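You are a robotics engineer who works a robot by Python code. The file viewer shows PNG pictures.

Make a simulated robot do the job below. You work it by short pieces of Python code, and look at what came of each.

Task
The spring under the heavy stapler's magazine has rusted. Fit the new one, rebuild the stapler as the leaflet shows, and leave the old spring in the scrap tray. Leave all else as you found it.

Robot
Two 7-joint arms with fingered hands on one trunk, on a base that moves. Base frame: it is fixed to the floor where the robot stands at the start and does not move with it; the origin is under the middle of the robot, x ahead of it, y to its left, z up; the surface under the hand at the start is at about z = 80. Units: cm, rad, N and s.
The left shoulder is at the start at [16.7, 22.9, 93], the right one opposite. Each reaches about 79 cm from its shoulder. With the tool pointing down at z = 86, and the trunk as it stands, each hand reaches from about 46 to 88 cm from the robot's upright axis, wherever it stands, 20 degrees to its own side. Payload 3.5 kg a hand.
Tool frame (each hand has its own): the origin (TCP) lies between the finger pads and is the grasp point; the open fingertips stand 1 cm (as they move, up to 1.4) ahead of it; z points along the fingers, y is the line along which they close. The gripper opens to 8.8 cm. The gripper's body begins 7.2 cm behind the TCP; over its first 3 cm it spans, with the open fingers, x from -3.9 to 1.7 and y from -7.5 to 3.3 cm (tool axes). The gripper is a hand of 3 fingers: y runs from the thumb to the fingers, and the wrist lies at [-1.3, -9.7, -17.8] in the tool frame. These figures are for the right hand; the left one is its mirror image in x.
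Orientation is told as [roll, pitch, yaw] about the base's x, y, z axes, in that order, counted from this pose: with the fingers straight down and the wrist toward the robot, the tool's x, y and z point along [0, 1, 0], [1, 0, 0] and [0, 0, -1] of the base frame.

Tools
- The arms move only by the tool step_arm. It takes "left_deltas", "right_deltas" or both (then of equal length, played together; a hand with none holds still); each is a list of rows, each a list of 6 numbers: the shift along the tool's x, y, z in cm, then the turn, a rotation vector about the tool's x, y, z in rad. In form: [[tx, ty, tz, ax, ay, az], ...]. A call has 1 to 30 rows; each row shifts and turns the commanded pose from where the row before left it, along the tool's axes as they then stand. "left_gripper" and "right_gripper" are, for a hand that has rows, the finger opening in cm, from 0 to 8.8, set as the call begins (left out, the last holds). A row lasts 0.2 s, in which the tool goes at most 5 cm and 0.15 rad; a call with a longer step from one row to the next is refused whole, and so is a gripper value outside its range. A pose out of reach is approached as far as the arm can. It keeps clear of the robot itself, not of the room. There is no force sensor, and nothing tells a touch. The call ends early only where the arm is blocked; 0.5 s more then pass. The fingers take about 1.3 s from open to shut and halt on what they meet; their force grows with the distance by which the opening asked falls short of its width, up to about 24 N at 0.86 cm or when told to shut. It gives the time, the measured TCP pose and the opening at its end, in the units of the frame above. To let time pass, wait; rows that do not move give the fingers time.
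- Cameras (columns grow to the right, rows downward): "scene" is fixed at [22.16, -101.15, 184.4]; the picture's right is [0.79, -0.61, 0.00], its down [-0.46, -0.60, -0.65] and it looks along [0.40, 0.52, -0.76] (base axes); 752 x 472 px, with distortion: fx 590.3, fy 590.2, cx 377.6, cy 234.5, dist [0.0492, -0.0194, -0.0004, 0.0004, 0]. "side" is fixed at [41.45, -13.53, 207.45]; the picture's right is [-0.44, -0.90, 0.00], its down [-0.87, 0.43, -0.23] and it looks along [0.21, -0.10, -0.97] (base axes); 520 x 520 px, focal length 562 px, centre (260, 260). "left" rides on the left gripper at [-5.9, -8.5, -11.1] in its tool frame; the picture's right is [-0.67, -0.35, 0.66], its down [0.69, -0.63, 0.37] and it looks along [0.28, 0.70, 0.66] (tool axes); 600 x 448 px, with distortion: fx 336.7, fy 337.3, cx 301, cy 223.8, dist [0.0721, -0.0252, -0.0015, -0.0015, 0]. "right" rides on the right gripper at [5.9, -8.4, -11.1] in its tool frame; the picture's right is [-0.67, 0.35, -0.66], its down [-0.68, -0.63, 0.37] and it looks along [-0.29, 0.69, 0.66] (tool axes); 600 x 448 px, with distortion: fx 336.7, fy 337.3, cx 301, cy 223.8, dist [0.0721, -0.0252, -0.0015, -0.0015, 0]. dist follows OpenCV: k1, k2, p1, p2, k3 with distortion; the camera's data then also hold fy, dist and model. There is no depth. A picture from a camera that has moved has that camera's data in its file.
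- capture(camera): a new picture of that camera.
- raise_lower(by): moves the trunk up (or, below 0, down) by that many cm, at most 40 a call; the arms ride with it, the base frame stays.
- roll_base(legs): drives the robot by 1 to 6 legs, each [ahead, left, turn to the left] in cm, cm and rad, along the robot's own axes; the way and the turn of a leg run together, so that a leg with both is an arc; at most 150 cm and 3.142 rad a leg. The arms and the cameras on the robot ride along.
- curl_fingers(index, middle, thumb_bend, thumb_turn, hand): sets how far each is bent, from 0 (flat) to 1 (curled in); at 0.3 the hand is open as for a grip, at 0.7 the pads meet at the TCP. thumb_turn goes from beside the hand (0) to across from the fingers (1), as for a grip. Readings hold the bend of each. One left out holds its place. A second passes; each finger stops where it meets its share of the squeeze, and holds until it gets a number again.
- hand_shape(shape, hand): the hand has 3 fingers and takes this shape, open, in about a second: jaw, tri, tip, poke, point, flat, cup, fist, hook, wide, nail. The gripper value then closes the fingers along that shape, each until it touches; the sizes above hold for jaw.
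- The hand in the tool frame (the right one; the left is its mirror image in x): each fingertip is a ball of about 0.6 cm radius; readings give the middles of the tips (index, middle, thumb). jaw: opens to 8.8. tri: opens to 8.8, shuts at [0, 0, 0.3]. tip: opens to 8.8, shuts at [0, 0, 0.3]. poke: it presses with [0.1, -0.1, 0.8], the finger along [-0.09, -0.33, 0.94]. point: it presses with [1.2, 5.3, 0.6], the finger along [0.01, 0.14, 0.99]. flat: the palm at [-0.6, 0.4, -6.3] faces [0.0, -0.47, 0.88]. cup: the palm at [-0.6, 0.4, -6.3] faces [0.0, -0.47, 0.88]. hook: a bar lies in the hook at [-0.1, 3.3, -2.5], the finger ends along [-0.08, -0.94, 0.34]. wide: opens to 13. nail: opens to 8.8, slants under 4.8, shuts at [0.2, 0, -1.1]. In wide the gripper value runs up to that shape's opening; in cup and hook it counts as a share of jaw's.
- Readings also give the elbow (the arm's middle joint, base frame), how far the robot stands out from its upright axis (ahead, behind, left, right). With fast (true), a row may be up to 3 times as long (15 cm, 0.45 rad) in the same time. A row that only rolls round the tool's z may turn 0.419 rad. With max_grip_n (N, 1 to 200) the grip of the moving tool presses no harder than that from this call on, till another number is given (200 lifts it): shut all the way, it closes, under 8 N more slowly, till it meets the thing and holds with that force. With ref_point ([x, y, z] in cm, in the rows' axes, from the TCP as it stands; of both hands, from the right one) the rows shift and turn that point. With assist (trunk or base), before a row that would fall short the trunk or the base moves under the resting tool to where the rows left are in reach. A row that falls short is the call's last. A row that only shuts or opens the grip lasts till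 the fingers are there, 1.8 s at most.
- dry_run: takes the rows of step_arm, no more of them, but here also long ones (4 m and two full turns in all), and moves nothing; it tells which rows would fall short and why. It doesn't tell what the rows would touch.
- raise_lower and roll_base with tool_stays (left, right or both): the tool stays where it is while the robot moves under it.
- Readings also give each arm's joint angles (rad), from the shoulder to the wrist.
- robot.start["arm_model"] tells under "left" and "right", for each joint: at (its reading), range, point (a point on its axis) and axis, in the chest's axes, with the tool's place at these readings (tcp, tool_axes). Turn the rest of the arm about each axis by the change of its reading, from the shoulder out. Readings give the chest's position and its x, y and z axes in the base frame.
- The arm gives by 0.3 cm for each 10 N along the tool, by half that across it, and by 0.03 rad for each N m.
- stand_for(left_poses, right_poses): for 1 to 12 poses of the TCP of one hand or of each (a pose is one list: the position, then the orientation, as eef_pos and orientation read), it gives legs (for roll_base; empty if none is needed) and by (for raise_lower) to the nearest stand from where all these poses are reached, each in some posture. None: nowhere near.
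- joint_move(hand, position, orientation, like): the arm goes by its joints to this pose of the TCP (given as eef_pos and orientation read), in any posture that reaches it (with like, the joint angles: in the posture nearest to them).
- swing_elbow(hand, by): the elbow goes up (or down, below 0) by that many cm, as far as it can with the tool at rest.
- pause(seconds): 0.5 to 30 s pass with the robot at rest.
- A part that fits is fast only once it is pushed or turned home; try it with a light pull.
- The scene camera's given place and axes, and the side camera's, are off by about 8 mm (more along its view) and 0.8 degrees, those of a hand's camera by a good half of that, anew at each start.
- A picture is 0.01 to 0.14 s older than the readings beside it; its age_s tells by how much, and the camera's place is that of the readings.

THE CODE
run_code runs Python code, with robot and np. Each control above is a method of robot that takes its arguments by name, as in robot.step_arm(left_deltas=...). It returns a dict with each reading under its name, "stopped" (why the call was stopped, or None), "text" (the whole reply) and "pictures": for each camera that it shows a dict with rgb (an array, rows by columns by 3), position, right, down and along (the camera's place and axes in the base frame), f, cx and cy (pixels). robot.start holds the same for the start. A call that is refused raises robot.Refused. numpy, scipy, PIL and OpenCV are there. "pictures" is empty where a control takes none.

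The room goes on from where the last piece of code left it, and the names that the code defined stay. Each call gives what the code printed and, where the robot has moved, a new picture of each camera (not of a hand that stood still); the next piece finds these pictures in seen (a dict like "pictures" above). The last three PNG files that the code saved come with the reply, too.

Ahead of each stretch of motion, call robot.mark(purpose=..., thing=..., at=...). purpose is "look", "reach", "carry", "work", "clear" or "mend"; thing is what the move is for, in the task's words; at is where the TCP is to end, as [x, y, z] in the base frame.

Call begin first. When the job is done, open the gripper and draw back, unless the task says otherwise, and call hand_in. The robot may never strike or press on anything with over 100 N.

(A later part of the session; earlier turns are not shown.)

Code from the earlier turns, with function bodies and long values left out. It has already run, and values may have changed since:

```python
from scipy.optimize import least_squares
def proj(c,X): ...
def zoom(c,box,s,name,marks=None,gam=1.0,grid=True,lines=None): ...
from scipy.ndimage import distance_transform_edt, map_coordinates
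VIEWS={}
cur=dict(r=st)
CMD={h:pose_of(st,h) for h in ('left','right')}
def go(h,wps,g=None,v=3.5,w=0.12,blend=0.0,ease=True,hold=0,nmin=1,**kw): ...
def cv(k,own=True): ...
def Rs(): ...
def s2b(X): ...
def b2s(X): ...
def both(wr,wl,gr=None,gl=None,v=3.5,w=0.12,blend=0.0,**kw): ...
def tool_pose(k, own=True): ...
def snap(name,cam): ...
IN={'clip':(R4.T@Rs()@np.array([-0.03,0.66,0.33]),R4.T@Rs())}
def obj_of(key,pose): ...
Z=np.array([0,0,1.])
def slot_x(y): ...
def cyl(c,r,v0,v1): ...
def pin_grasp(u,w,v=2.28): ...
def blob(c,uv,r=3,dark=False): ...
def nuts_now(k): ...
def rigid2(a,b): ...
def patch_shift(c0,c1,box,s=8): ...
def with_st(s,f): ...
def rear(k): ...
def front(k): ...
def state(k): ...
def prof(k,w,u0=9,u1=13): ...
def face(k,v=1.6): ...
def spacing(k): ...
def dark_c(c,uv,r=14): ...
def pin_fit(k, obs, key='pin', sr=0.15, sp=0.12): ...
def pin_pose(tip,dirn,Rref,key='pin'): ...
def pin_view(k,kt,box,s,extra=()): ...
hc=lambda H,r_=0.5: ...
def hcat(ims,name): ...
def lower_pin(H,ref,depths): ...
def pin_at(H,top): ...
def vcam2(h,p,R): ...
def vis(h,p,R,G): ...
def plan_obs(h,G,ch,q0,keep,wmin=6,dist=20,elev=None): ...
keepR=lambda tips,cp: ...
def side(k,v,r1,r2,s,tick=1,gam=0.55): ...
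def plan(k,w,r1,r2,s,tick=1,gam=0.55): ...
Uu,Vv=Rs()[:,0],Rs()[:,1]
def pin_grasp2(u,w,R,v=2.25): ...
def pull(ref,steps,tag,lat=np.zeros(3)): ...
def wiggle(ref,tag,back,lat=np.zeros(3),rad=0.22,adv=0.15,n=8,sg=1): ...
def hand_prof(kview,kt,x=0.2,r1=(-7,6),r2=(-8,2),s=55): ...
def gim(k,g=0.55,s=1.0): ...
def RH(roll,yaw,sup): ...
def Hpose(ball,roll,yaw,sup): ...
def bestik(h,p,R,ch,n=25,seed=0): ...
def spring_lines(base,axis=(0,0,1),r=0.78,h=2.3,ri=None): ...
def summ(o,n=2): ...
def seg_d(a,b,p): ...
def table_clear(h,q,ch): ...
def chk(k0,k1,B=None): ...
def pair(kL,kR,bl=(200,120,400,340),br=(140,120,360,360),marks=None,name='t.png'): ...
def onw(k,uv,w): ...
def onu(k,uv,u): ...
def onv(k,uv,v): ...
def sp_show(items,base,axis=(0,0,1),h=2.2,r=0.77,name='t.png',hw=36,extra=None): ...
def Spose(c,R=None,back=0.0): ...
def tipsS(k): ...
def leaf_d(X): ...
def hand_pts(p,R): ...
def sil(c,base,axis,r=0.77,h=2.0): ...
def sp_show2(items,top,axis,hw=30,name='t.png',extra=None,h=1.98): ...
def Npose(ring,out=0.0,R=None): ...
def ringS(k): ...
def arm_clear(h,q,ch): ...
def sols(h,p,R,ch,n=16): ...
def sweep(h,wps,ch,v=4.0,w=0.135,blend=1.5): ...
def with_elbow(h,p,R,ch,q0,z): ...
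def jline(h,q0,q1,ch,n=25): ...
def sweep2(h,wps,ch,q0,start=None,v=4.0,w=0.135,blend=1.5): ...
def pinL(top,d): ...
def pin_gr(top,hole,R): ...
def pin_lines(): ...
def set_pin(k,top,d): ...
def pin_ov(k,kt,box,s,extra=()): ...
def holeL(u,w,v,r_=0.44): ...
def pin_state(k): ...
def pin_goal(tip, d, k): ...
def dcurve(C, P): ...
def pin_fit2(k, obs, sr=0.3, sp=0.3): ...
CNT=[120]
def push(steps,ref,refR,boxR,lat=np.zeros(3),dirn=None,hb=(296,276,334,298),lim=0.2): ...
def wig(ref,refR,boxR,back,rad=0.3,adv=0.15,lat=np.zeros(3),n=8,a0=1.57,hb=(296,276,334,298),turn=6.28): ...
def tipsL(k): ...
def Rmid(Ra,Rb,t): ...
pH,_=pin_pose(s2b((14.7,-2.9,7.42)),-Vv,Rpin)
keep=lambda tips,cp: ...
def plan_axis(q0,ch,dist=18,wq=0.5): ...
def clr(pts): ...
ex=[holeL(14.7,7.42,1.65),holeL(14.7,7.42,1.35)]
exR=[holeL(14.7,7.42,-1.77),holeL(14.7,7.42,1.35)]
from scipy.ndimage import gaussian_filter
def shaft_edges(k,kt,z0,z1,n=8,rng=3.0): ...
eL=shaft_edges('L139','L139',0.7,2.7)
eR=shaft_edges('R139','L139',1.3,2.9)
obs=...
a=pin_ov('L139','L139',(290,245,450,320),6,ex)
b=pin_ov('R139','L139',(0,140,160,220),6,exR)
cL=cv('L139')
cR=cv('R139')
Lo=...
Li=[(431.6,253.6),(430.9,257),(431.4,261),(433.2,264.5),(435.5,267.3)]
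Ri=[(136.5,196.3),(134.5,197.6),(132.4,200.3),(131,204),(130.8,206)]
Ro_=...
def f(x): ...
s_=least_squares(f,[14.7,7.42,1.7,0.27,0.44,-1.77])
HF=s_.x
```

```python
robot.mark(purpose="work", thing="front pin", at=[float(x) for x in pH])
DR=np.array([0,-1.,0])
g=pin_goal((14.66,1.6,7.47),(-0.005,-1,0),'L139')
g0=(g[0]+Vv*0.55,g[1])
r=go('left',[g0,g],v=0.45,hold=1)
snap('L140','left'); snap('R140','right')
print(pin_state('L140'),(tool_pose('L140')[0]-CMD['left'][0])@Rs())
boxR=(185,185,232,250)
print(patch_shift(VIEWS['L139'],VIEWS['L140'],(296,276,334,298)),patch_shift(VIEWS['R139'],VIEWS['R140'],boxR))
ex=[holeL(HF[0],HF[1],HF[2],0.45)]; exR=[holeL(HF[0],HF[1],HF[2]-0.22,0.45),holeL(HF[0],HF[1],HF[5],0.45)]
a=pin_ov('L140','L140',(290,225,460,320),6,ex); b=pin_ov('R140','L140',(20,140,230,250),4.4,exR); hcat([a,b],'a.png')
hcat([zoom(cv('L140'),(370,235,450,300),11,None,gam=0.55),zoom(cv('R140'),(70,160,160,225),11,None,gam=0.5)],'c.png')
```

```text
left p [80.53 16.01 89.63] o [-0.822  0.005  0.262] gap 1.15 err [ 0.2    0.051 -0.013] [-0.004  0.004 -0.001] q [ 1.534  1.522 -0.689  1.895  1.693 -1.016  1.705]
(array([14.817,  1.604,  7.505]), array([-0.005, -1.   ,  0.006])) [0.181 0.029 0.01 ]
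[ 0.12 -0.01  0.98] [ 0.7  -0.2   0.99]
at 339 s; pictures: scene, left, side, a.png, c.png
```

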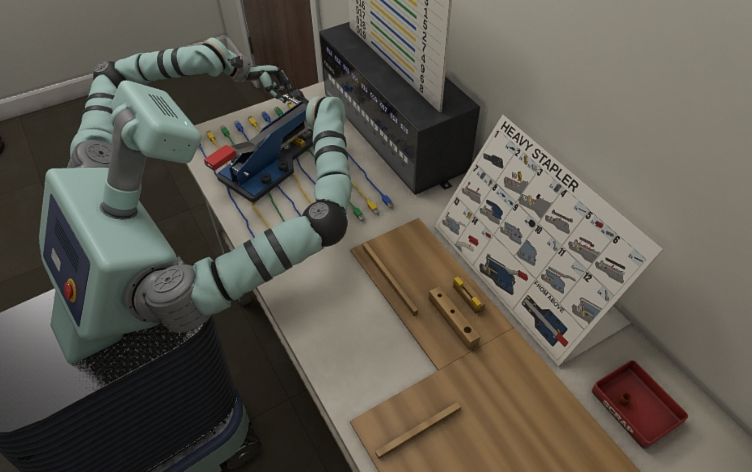

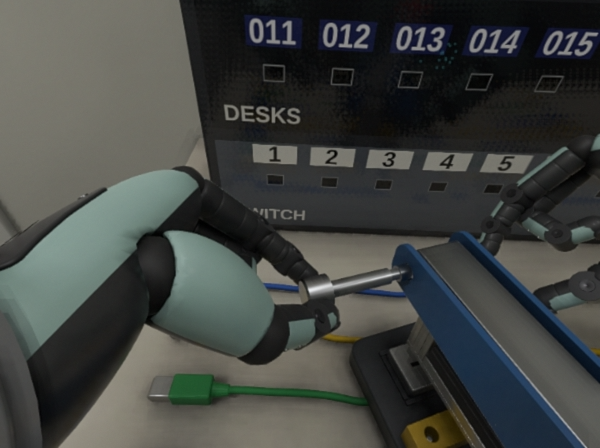

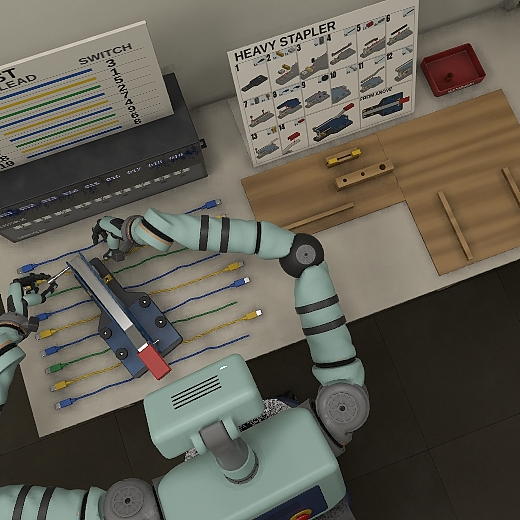

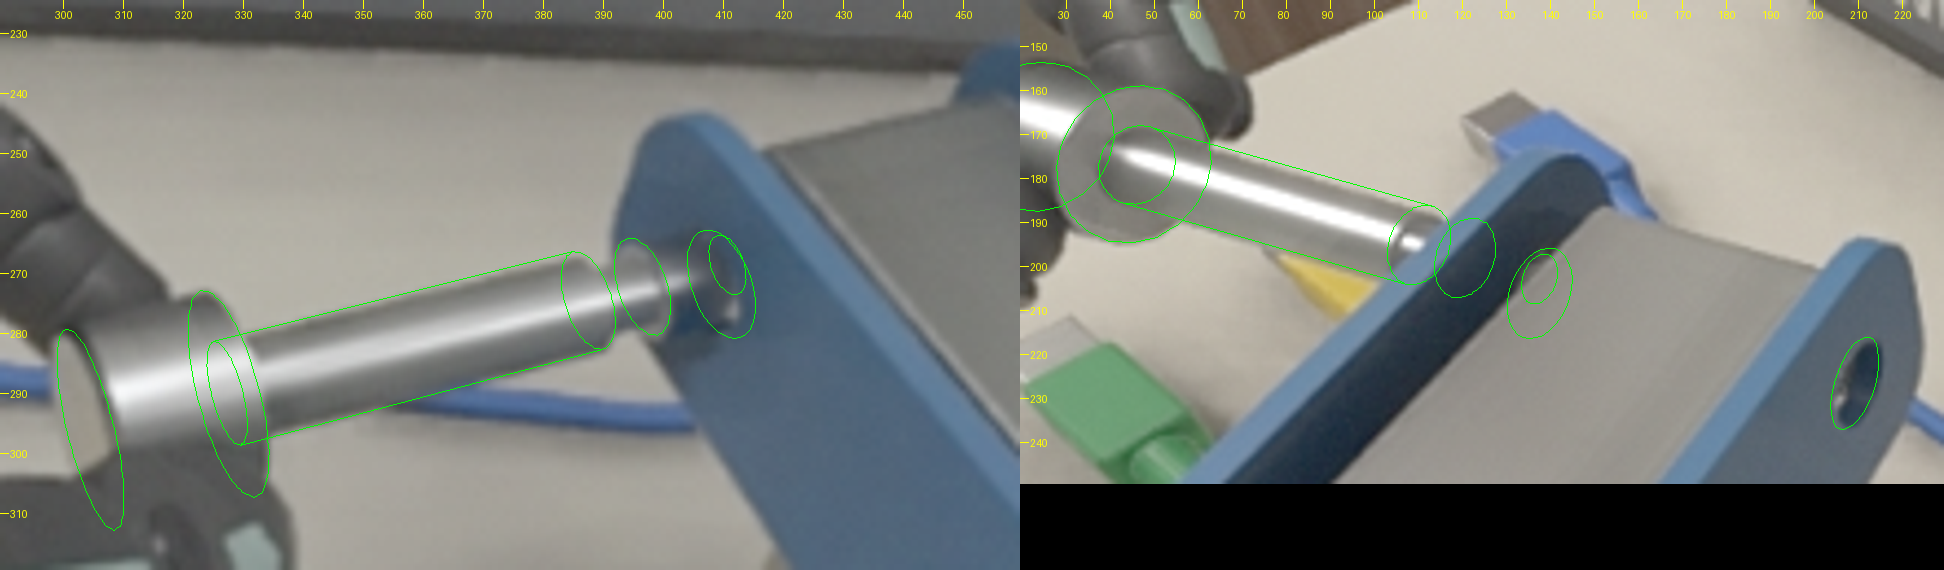

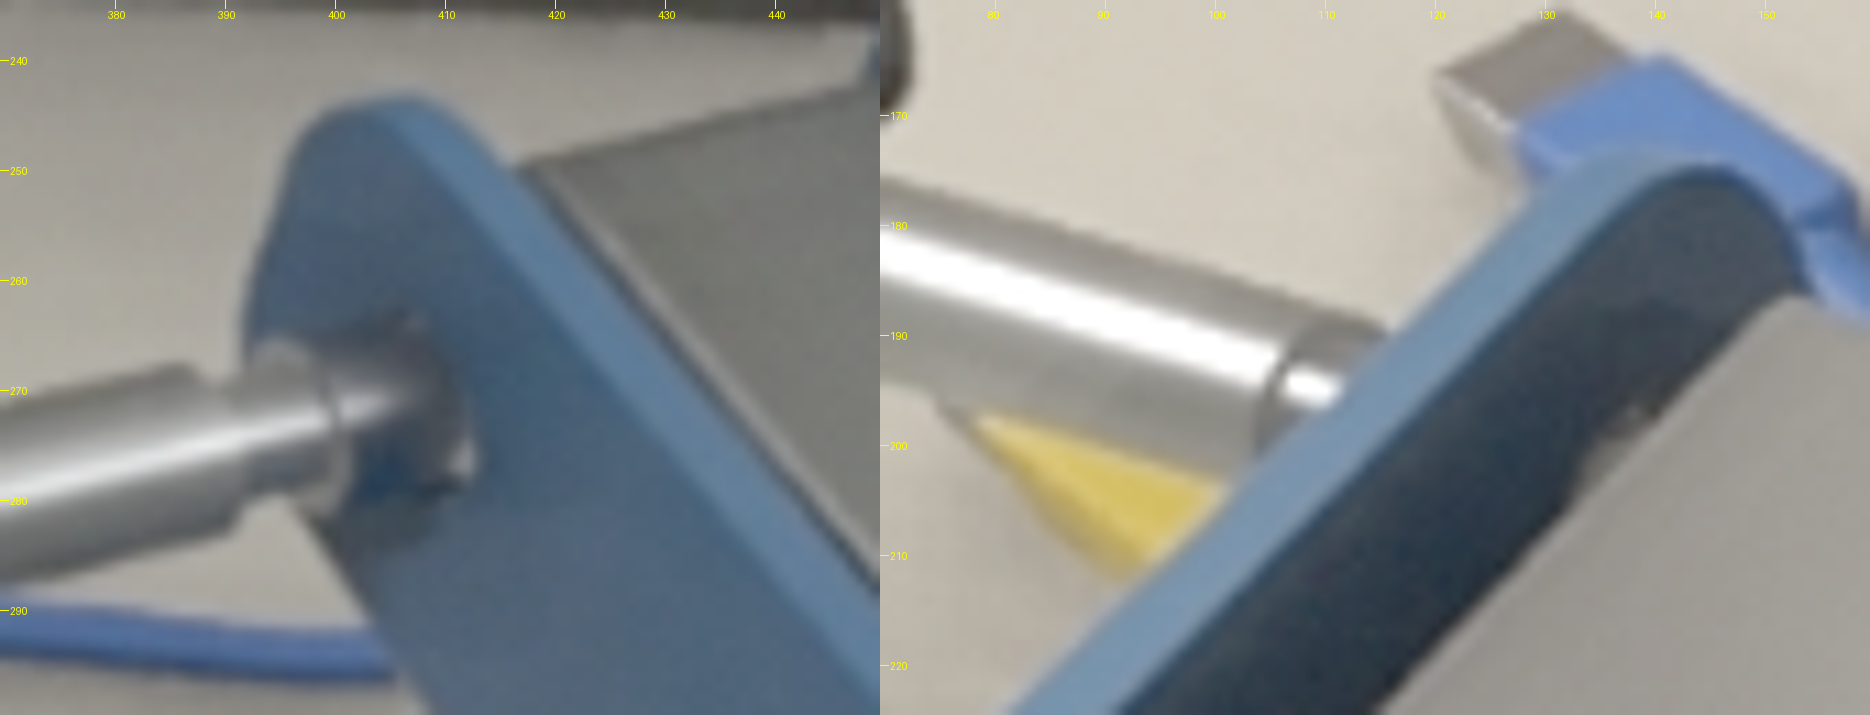

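```python
CNT[0]=141
kL,kR,ok=push([0.45,0.4,0.3],'L140','R140',boxR,lat=np.array([-0.13,0,-0.02]))
print(ok)
hcat([pin_ov(kL,kL,(290,235,420,320),7.5,ex),zoom(cv(kR),(60,160,170,235),8.5,None,gam=0.5)],'a.png')
```

```text
L141 tip [14.64  1.22  7.53] err [0.13 0.1  0.06] head [ 0.16 -0.1   1.  ] stapler [-0.11 -0.03  1.  ] gap 1.15
L142 tip [14.53  0.76  7.47] err [ 0.03  0.04 -0.  ] head [ 0.16 -0.11  0.99] stapler [0.17 0.05 1.  ] gap 1.15
L143 tip [14.6   0.52  7.42] err [ 0.09  0.09 -0.05] head [ 0.21 -0.04  0.99] stapler [-0.07 -0.2   1.  ] gap 1.15
True
at 342 s; pictures: scene, left, side, a.png
```

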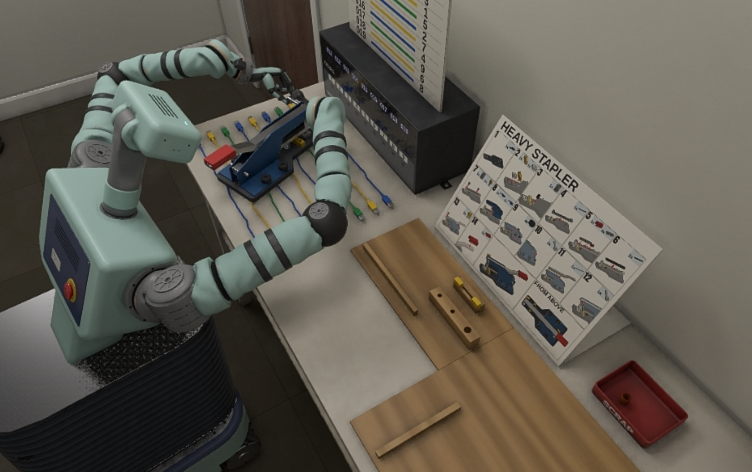

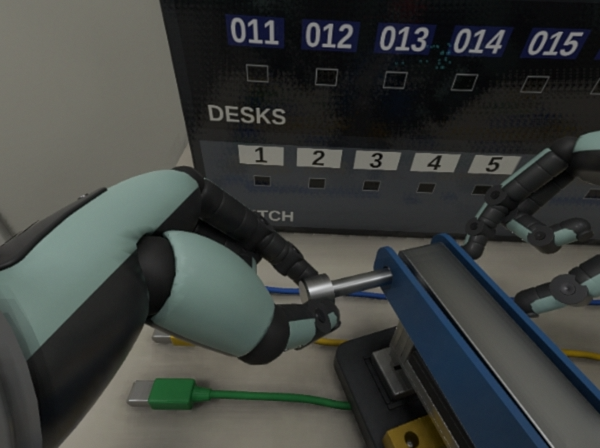

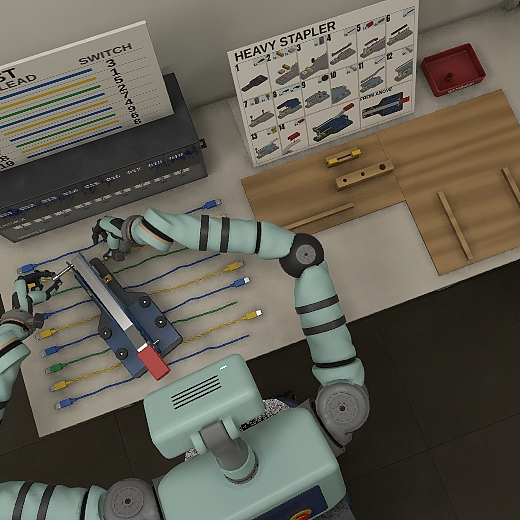

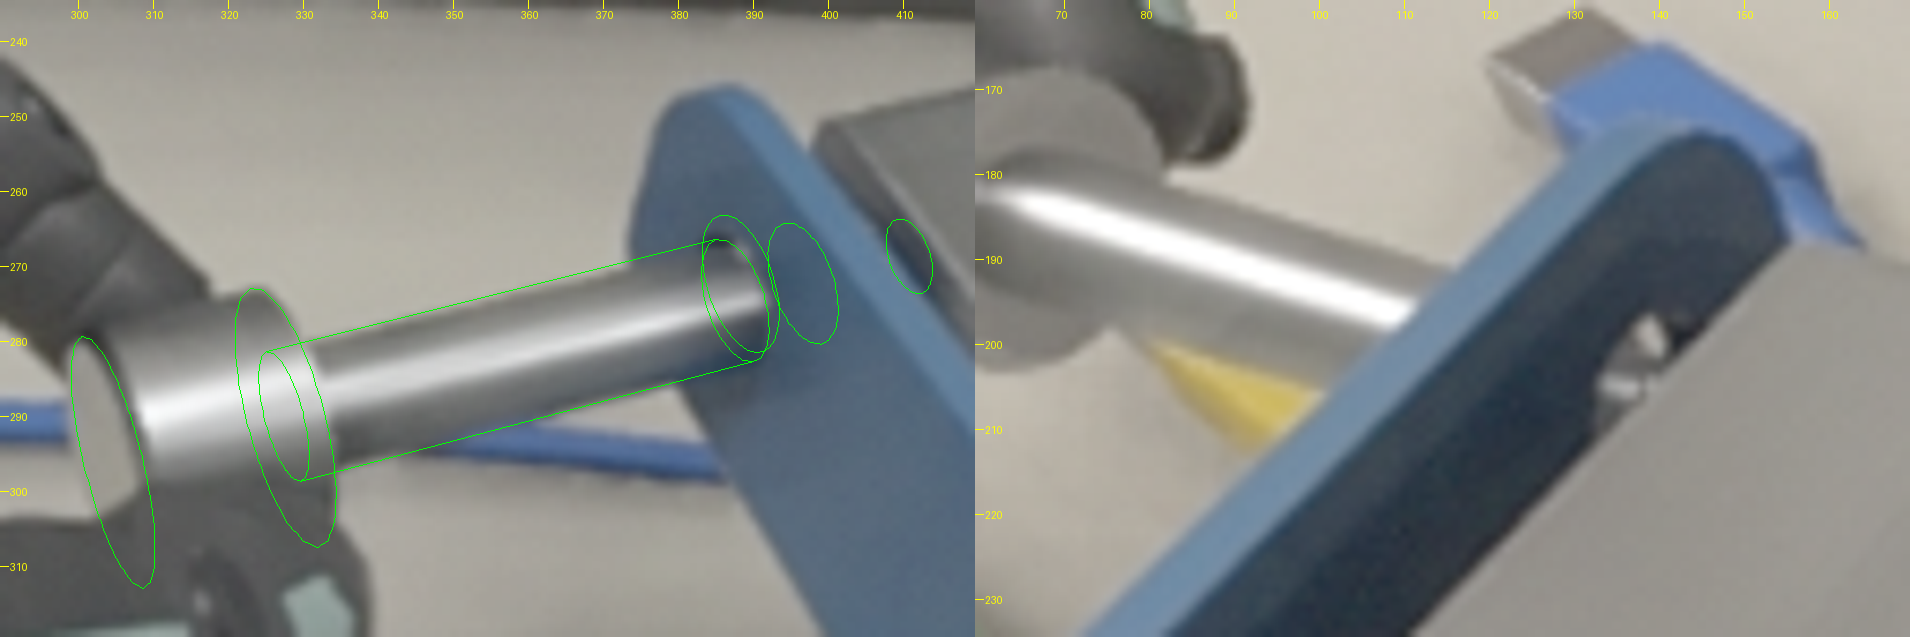

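```python
kL,kR,ok=push([0.02],'L140','R140',boxR,lat=np.array([0.12,0,0.08]))
hcat([pin_ov(kL,kL,(290,235,420,320),7.5,ex),zoom(cv(kR),(60,160,170,235),8.5,None,gam=0.5)],'a.png')
kL,kR,ok=push([0.3],'L140','R140',boxR)
hcat([pin_ov(kL,kL,(290,235,420,320),7.5,ex),zoom(cv(kR),(60,160,170,235),8.5,None,gam=0.5)],'b.png')
```

```text
L144 tip [14.7   0.5   7.52] err [ 0.08  0.1  -0.03] head [0.15 0.1  0.98] stapler [ 0.12 -0.21  1.  ] gap 1.15
L145 tip [14.71  0.09  7.7 ] err [ 0.09 -0.01  0.15] head [0.45 1.11 0.97] stapler [ 0.19 -0.18  0.99] gap 1.12
at 343 s; pictures: scene, left, side, a.png, b.png
```

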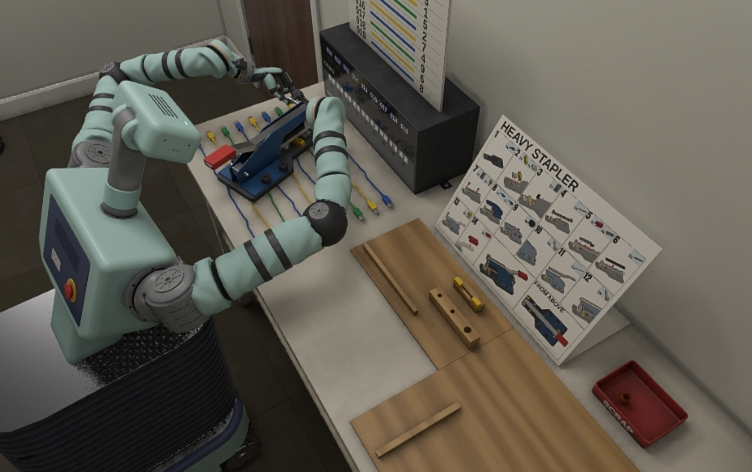

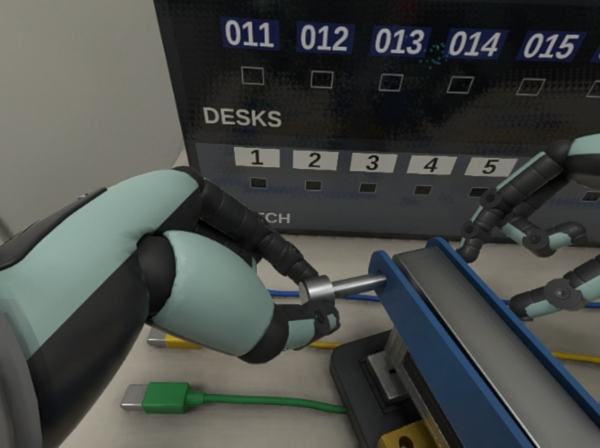

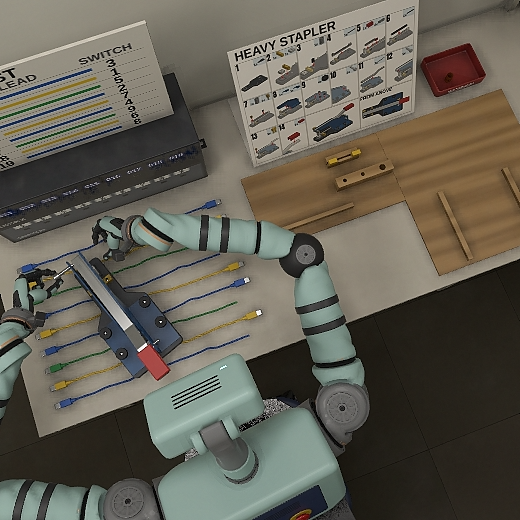

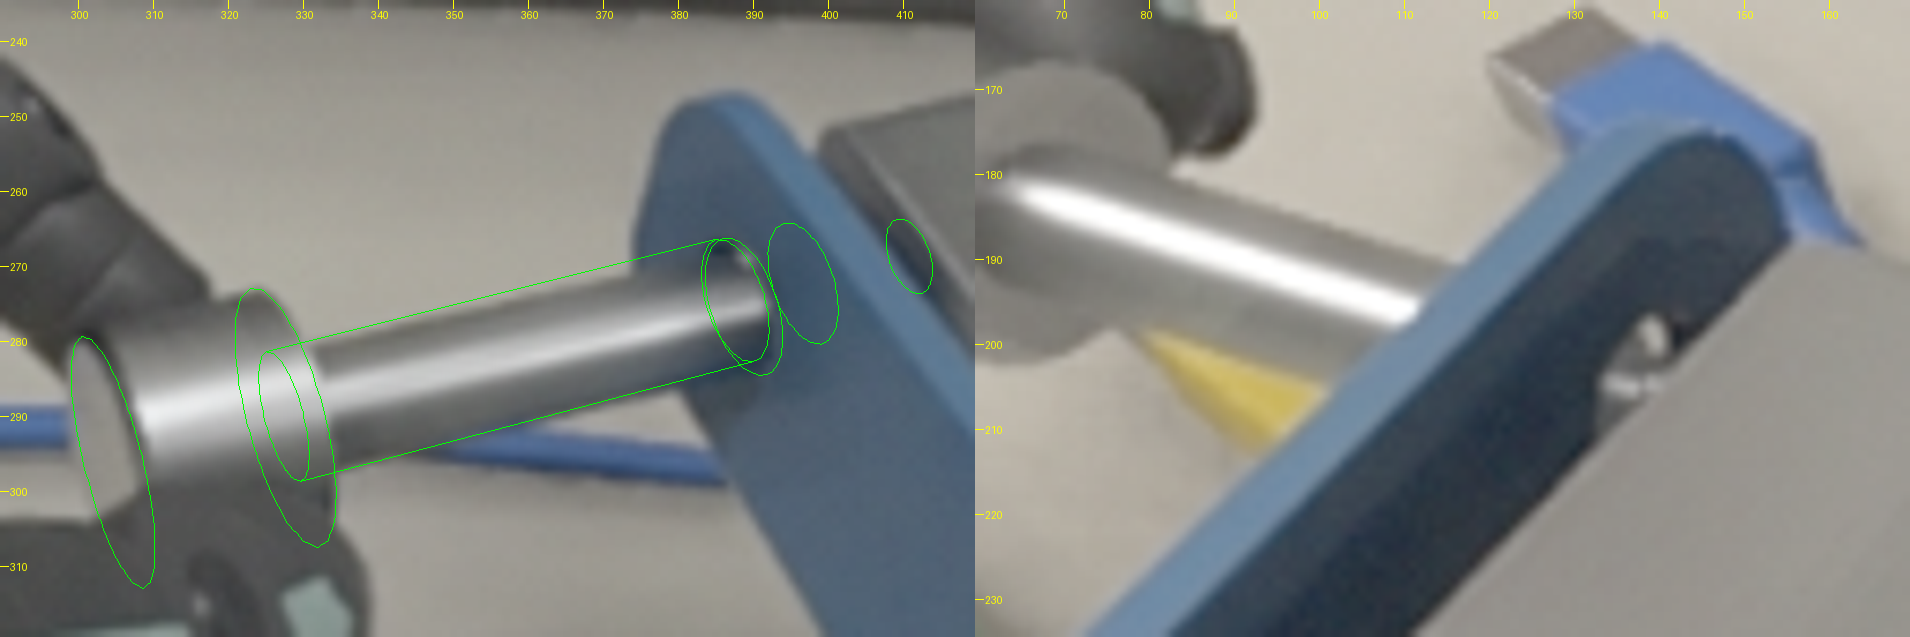

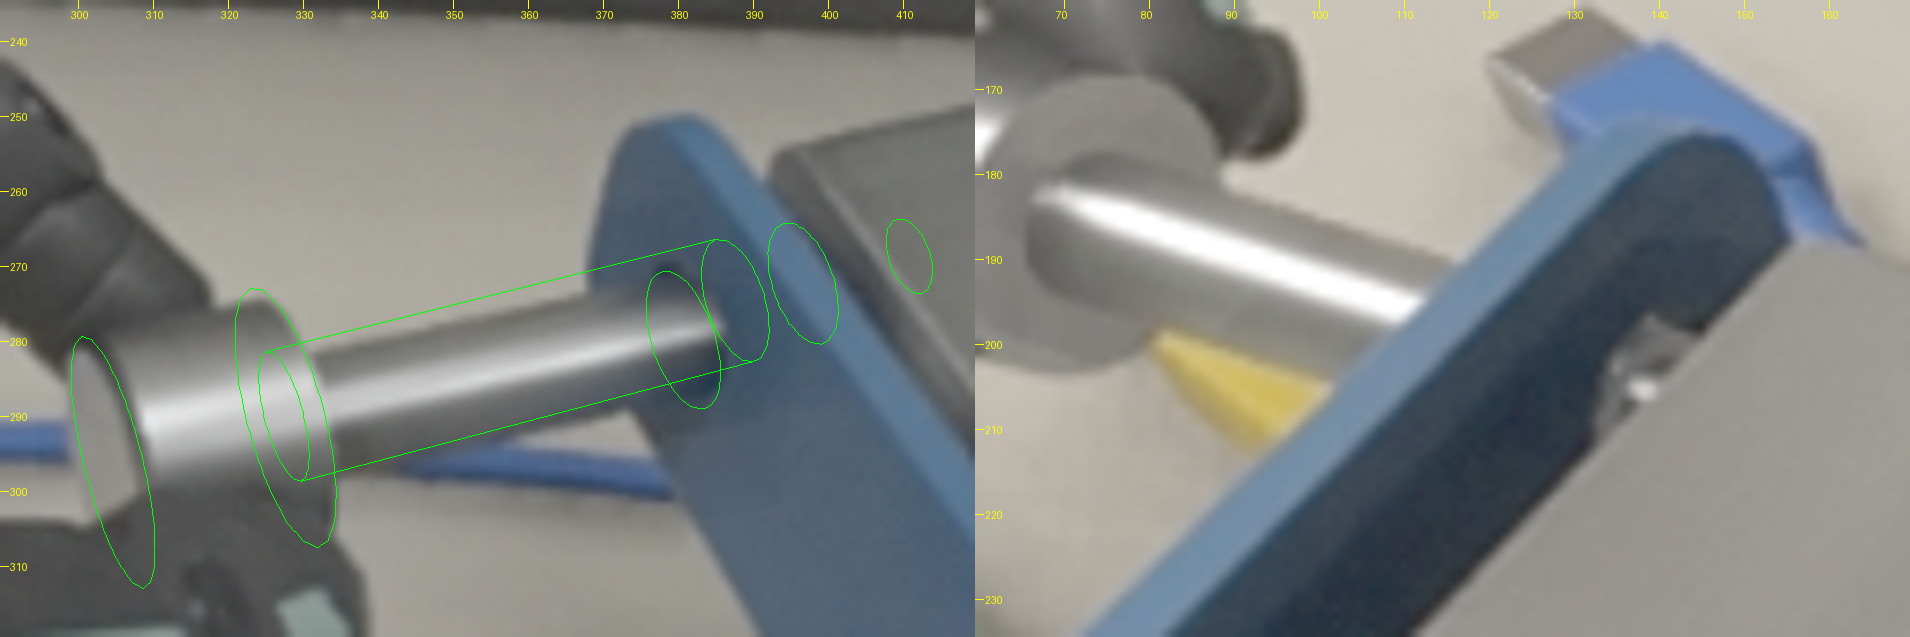

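```python
kL,kR,ok=push([0.4,0.45,0.5],'L140','R140',boxR,lat=np.array([0.0,0,-0.15])); print(ok)
hcat([pin_ov(kL,kL,(290,235,420,320),7.5,ex),zoom(cv(kR),(80,160,230,250),6.4,None,gam=0.5)],'a.png')
```

```text
L146 tip [14.73 -0.14  7.4 ] err [ 0.1   0.15 -0.  ] head [-0.69  0.9   0.97] stapler [ 0.63 -0.12  0.99] gap 1.12
L147 tip [14.68 -0.74  7.45] err [0.06 0.   0.05] head [-0.34  0.92  0.97] stapler [ 0.71 -0.08  0.99] gap 1.12
L148 tip [14.82 -1.22  7.4 ] err [0.19 0.03 0.  ] head [0.39 0.25 0.96] stapler [ 0.85 -0.09  0.99] gap 1.12
True
at 347 s; pictures: scene, left, side, a.png
```

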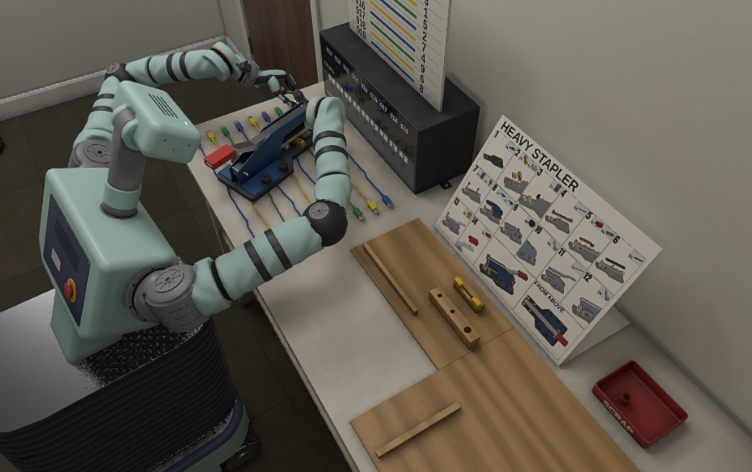

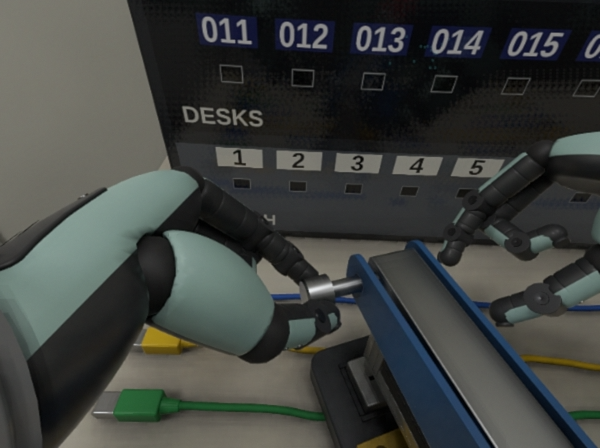

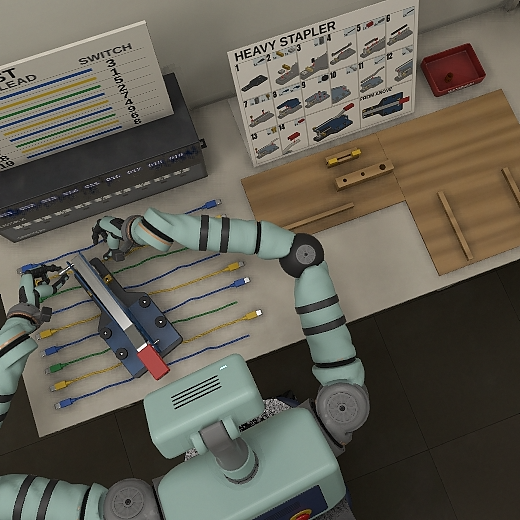

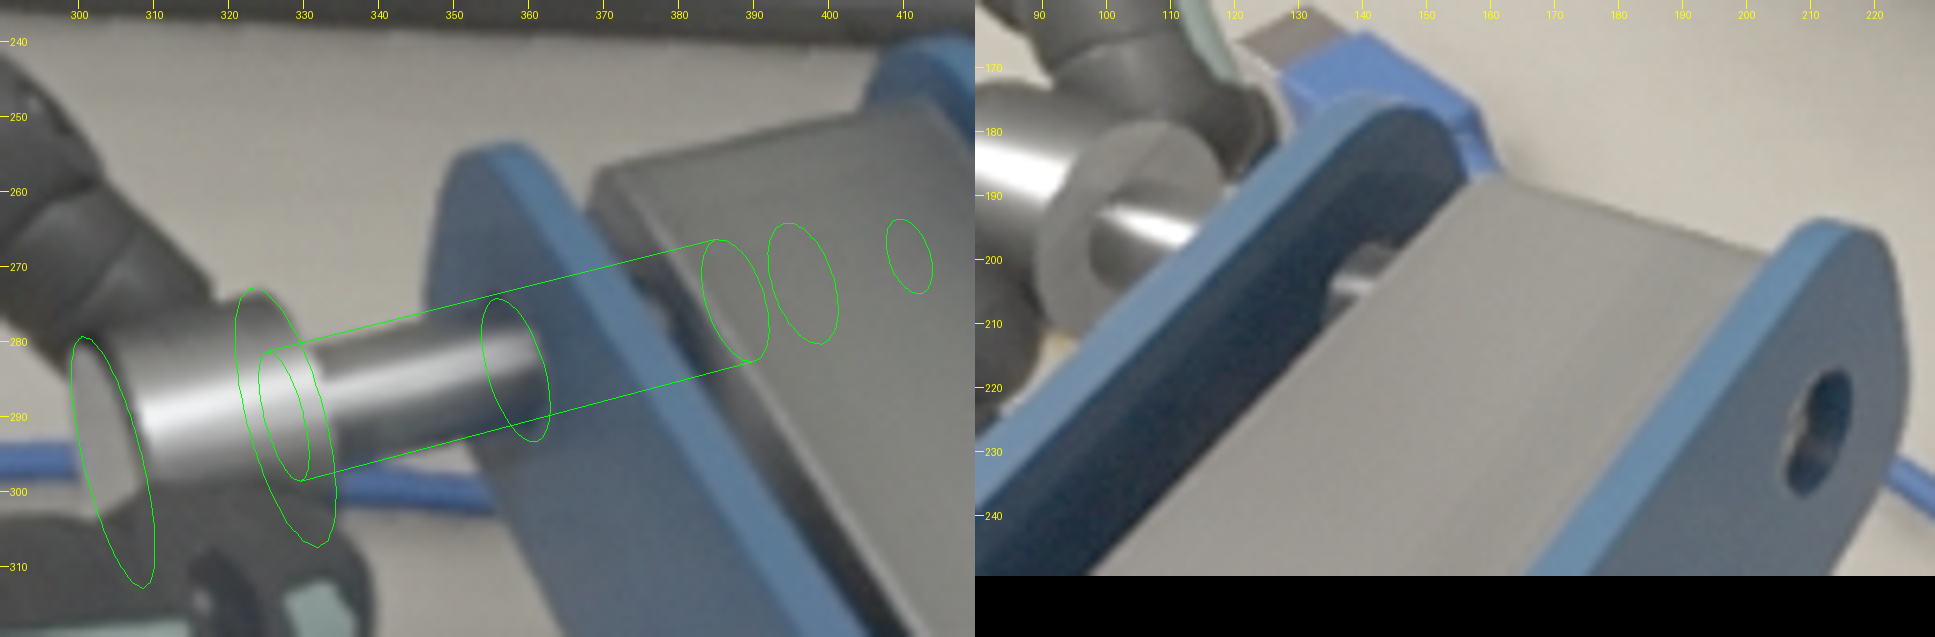

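```python
kL,kR,ok=push([0.5,0.5,0.4],'L140','R148',boxR,lat=np.array([-0.05,0,0.02])); print(ok)
hcat([pin_ov(kL,kL,(290,235,420,335),7,ex),zoom(cv(kR),(90,160,250,260),6.4,None,gam=0.5)],'a.png')
```

```text
L149 tip [14.73 -1.66  7.37] err [ 0.15  0.08 -0.05] head [0.63 0.37 0.96] stapler [0.31 0.04 0.99] gap 1.12
L150 tip [14.7  -2.19  7.44] err [0.12 0.06 0.02] head [0.61 0.35 0.92] stapler [ 0.49 -0.11  0.88] gap 1.12
L151 tip [14.72 -2.56  7.5 ] err [0.15 0.09 0.08] head [0.18 0.13 0.9 ] stapler [ 0.36 -0.22  0.82] gap 1.12
True
at 350 s; pictures: scene, left, side, a.png
```

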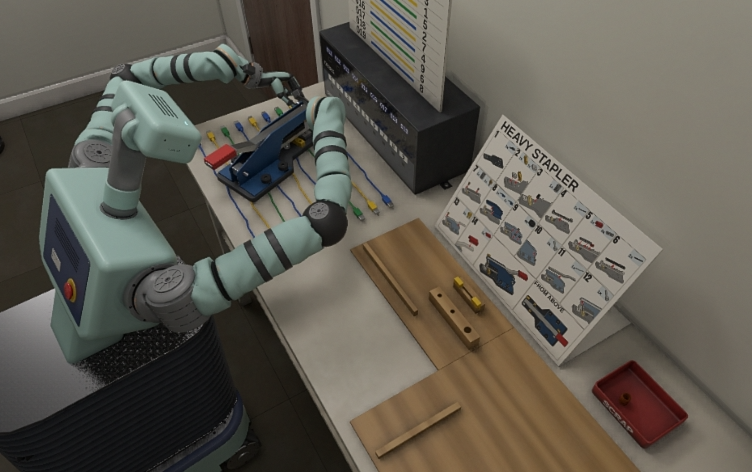

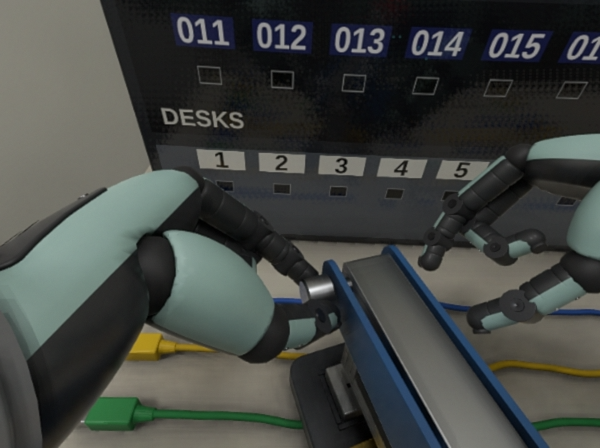

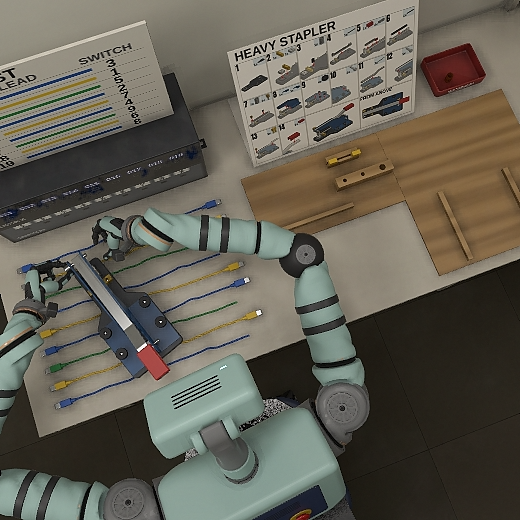

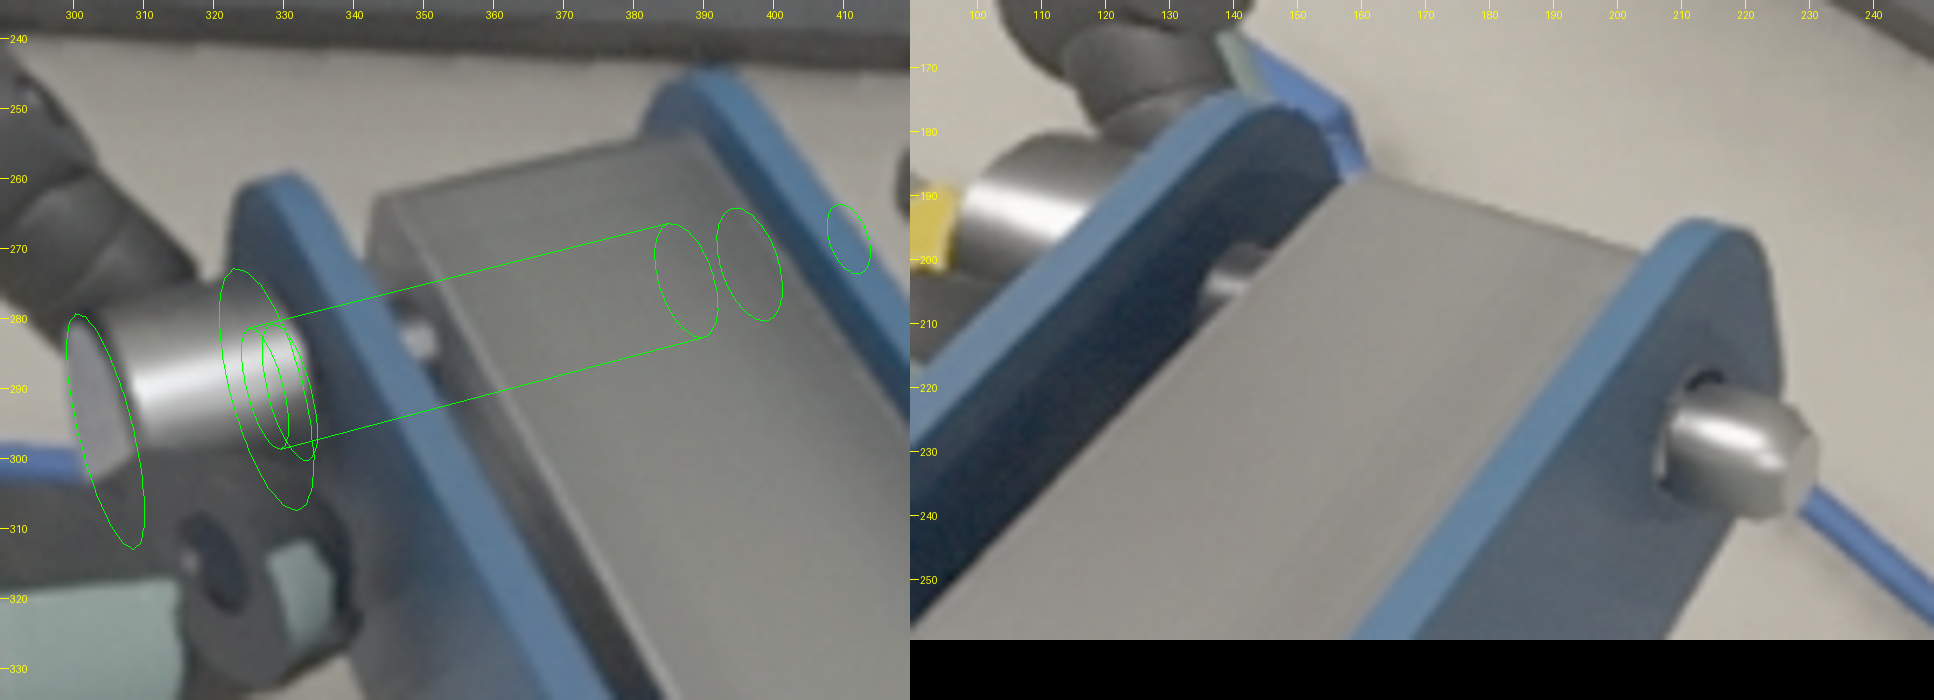

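```python
boxR2=(165,190,205,262); boxLc=(105,168,152,200)
def cheeks(kR,ref='R139'):
    print(kR,'right cheek',patch_shift(VIEWS[ref],VIEWS[kR],(196,186,228,214)),'left cheek',patch_shift(VIEWS[ref],VIEWS[kR],(40,225,90,275)),'base',patch_shift(VIEWS[ref],VIEWS[kR],(190,290,255,440)),'far',patch_shift(VIEWS[ref],VIEWS[kR],(200,50,300,170)))
cheeks('R151')
kL,kR,ok=push([0.35],'L140','R148',(196,186,228,214),lat=np.array([-0.03,0,-0.03])); cheeks(kR)
hcat([zoom(cv(kL),(290,235,420,335),7,None,gam=0.55),zoom(cv(kR),(90,160,250,260),6.4,None,gam=0.5)],'a.png')
```

```text
R151 right cheek [ 2.04 -0.17  0.98] left cheek [2.8  3.58 0.91] base [ 0.45 -0.93  0.97] far [ 0.19 -0.05  0.99]
L152 tip [14.67 -2.78  7.43] err [0.12 0.21 0.04] head [-0.54  0.29  0.88] stapler [1.9  0.35 0.99] gap 1.13
R152 right cheek [3.53 0.33 0.97] left cheek [5.31 4.42 0.92] base [ 1.63 -0.42  0.96] far [1.06 0.13 0.99]
at 350 s; pictures: scene, side, a.png
```

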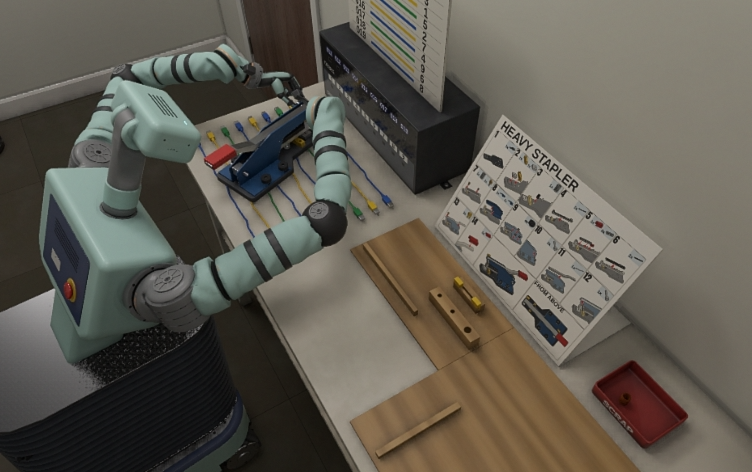

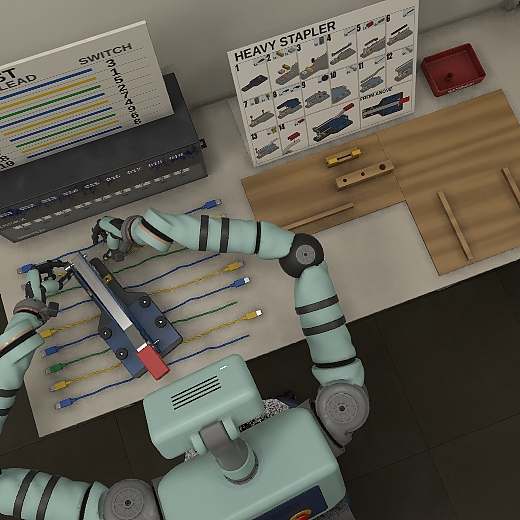

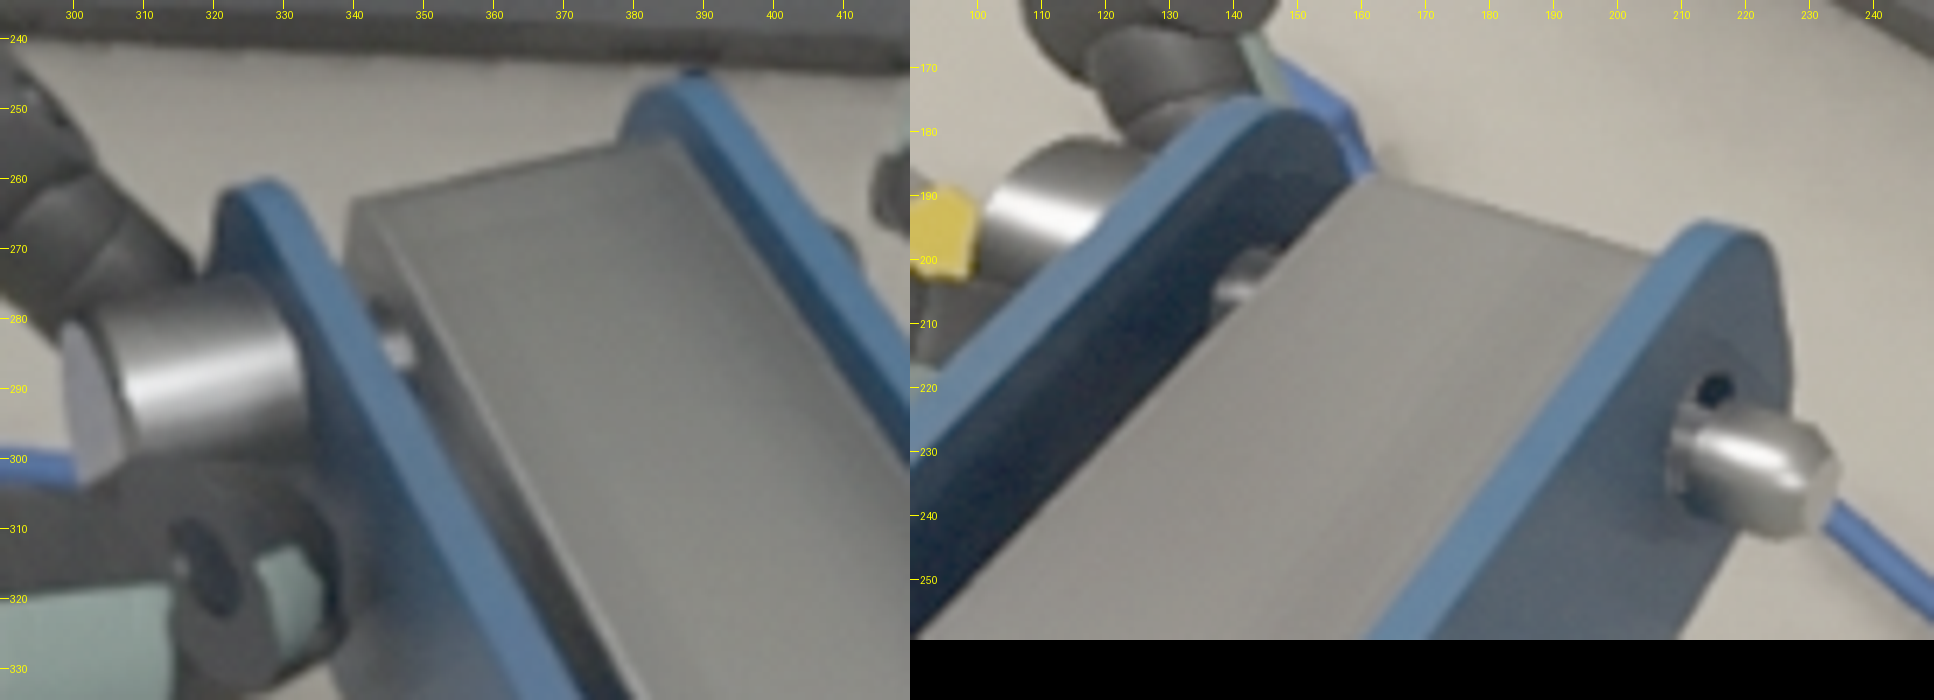

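```python
print(tipsS('R152'))
pr,Rr=CMD['right']; er=tool_pose('R152')[0]-pr; print(er@Rs())
th=np.array(cur['r']['right_fingertips'][2])
pg=s2b((12.7,-1.85-0.6-0.15,7.35))-Rr@th-er*0.5
print(b2s(pg))
robot.mark(purpose="mend", thing="right cheek", at=[float(x) for x in pg])
pl,Rl=CMD['left']
r=both([(pg-Vv*1.2,Rr),(pg,Rr)],[(pl+Uu*0.05+Z*0.07,Rl)],v=0.9,blend=0.4)
snap('L153','left'); snap('R153','right'); print(tipsS('R153'),(tool_pose('R153')[0]-CMD['right'][0])@Rs(),(tool_pose('L153')[0]-CMD['left'][0])@Rs())
hcat([plan('R153',7.6,(11,18),(-4.5,3.5),100),plan('L153',8.55,(11,18),(-4.5,3.5),100)],'a.png')
```

```text
[[16.355 -5.422  5.501]
 [13.919 -8.526  8.567]
 [12.163 -5.189  5.82 ]]
[0.053 0.174 0.026]
[14.763 -3.025  7.447]
right p [82.83  6.24 89.51] o [0.675 0.083 0.177] gap 2.7 err [ 0.107 -0.056 -0.011] [-0.005  0.002 -0.002] q [ 2.213  0.674 -1.281  1.234 -1.812  1.049 -2.238]
left p [81.54 11.7  89.7 ] o [-0.822  0.003  0.26 ] gap 1.13 err [0.165 0.19  0.087] [-0.004  0.002 -0.003] q [ 1.623  1.388 -0.738  1.885  1.588 -1.11   1.847]
[[16.986 -2.954  6.981]
 [14.546 -6.05  10.051]
 [12.795 -2.713  7.299]] [ 0.121 -0.028 -0.041] [0.133 0.188 0.05 ]
at 352 s; pictures: scene, right, side, a.png
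```

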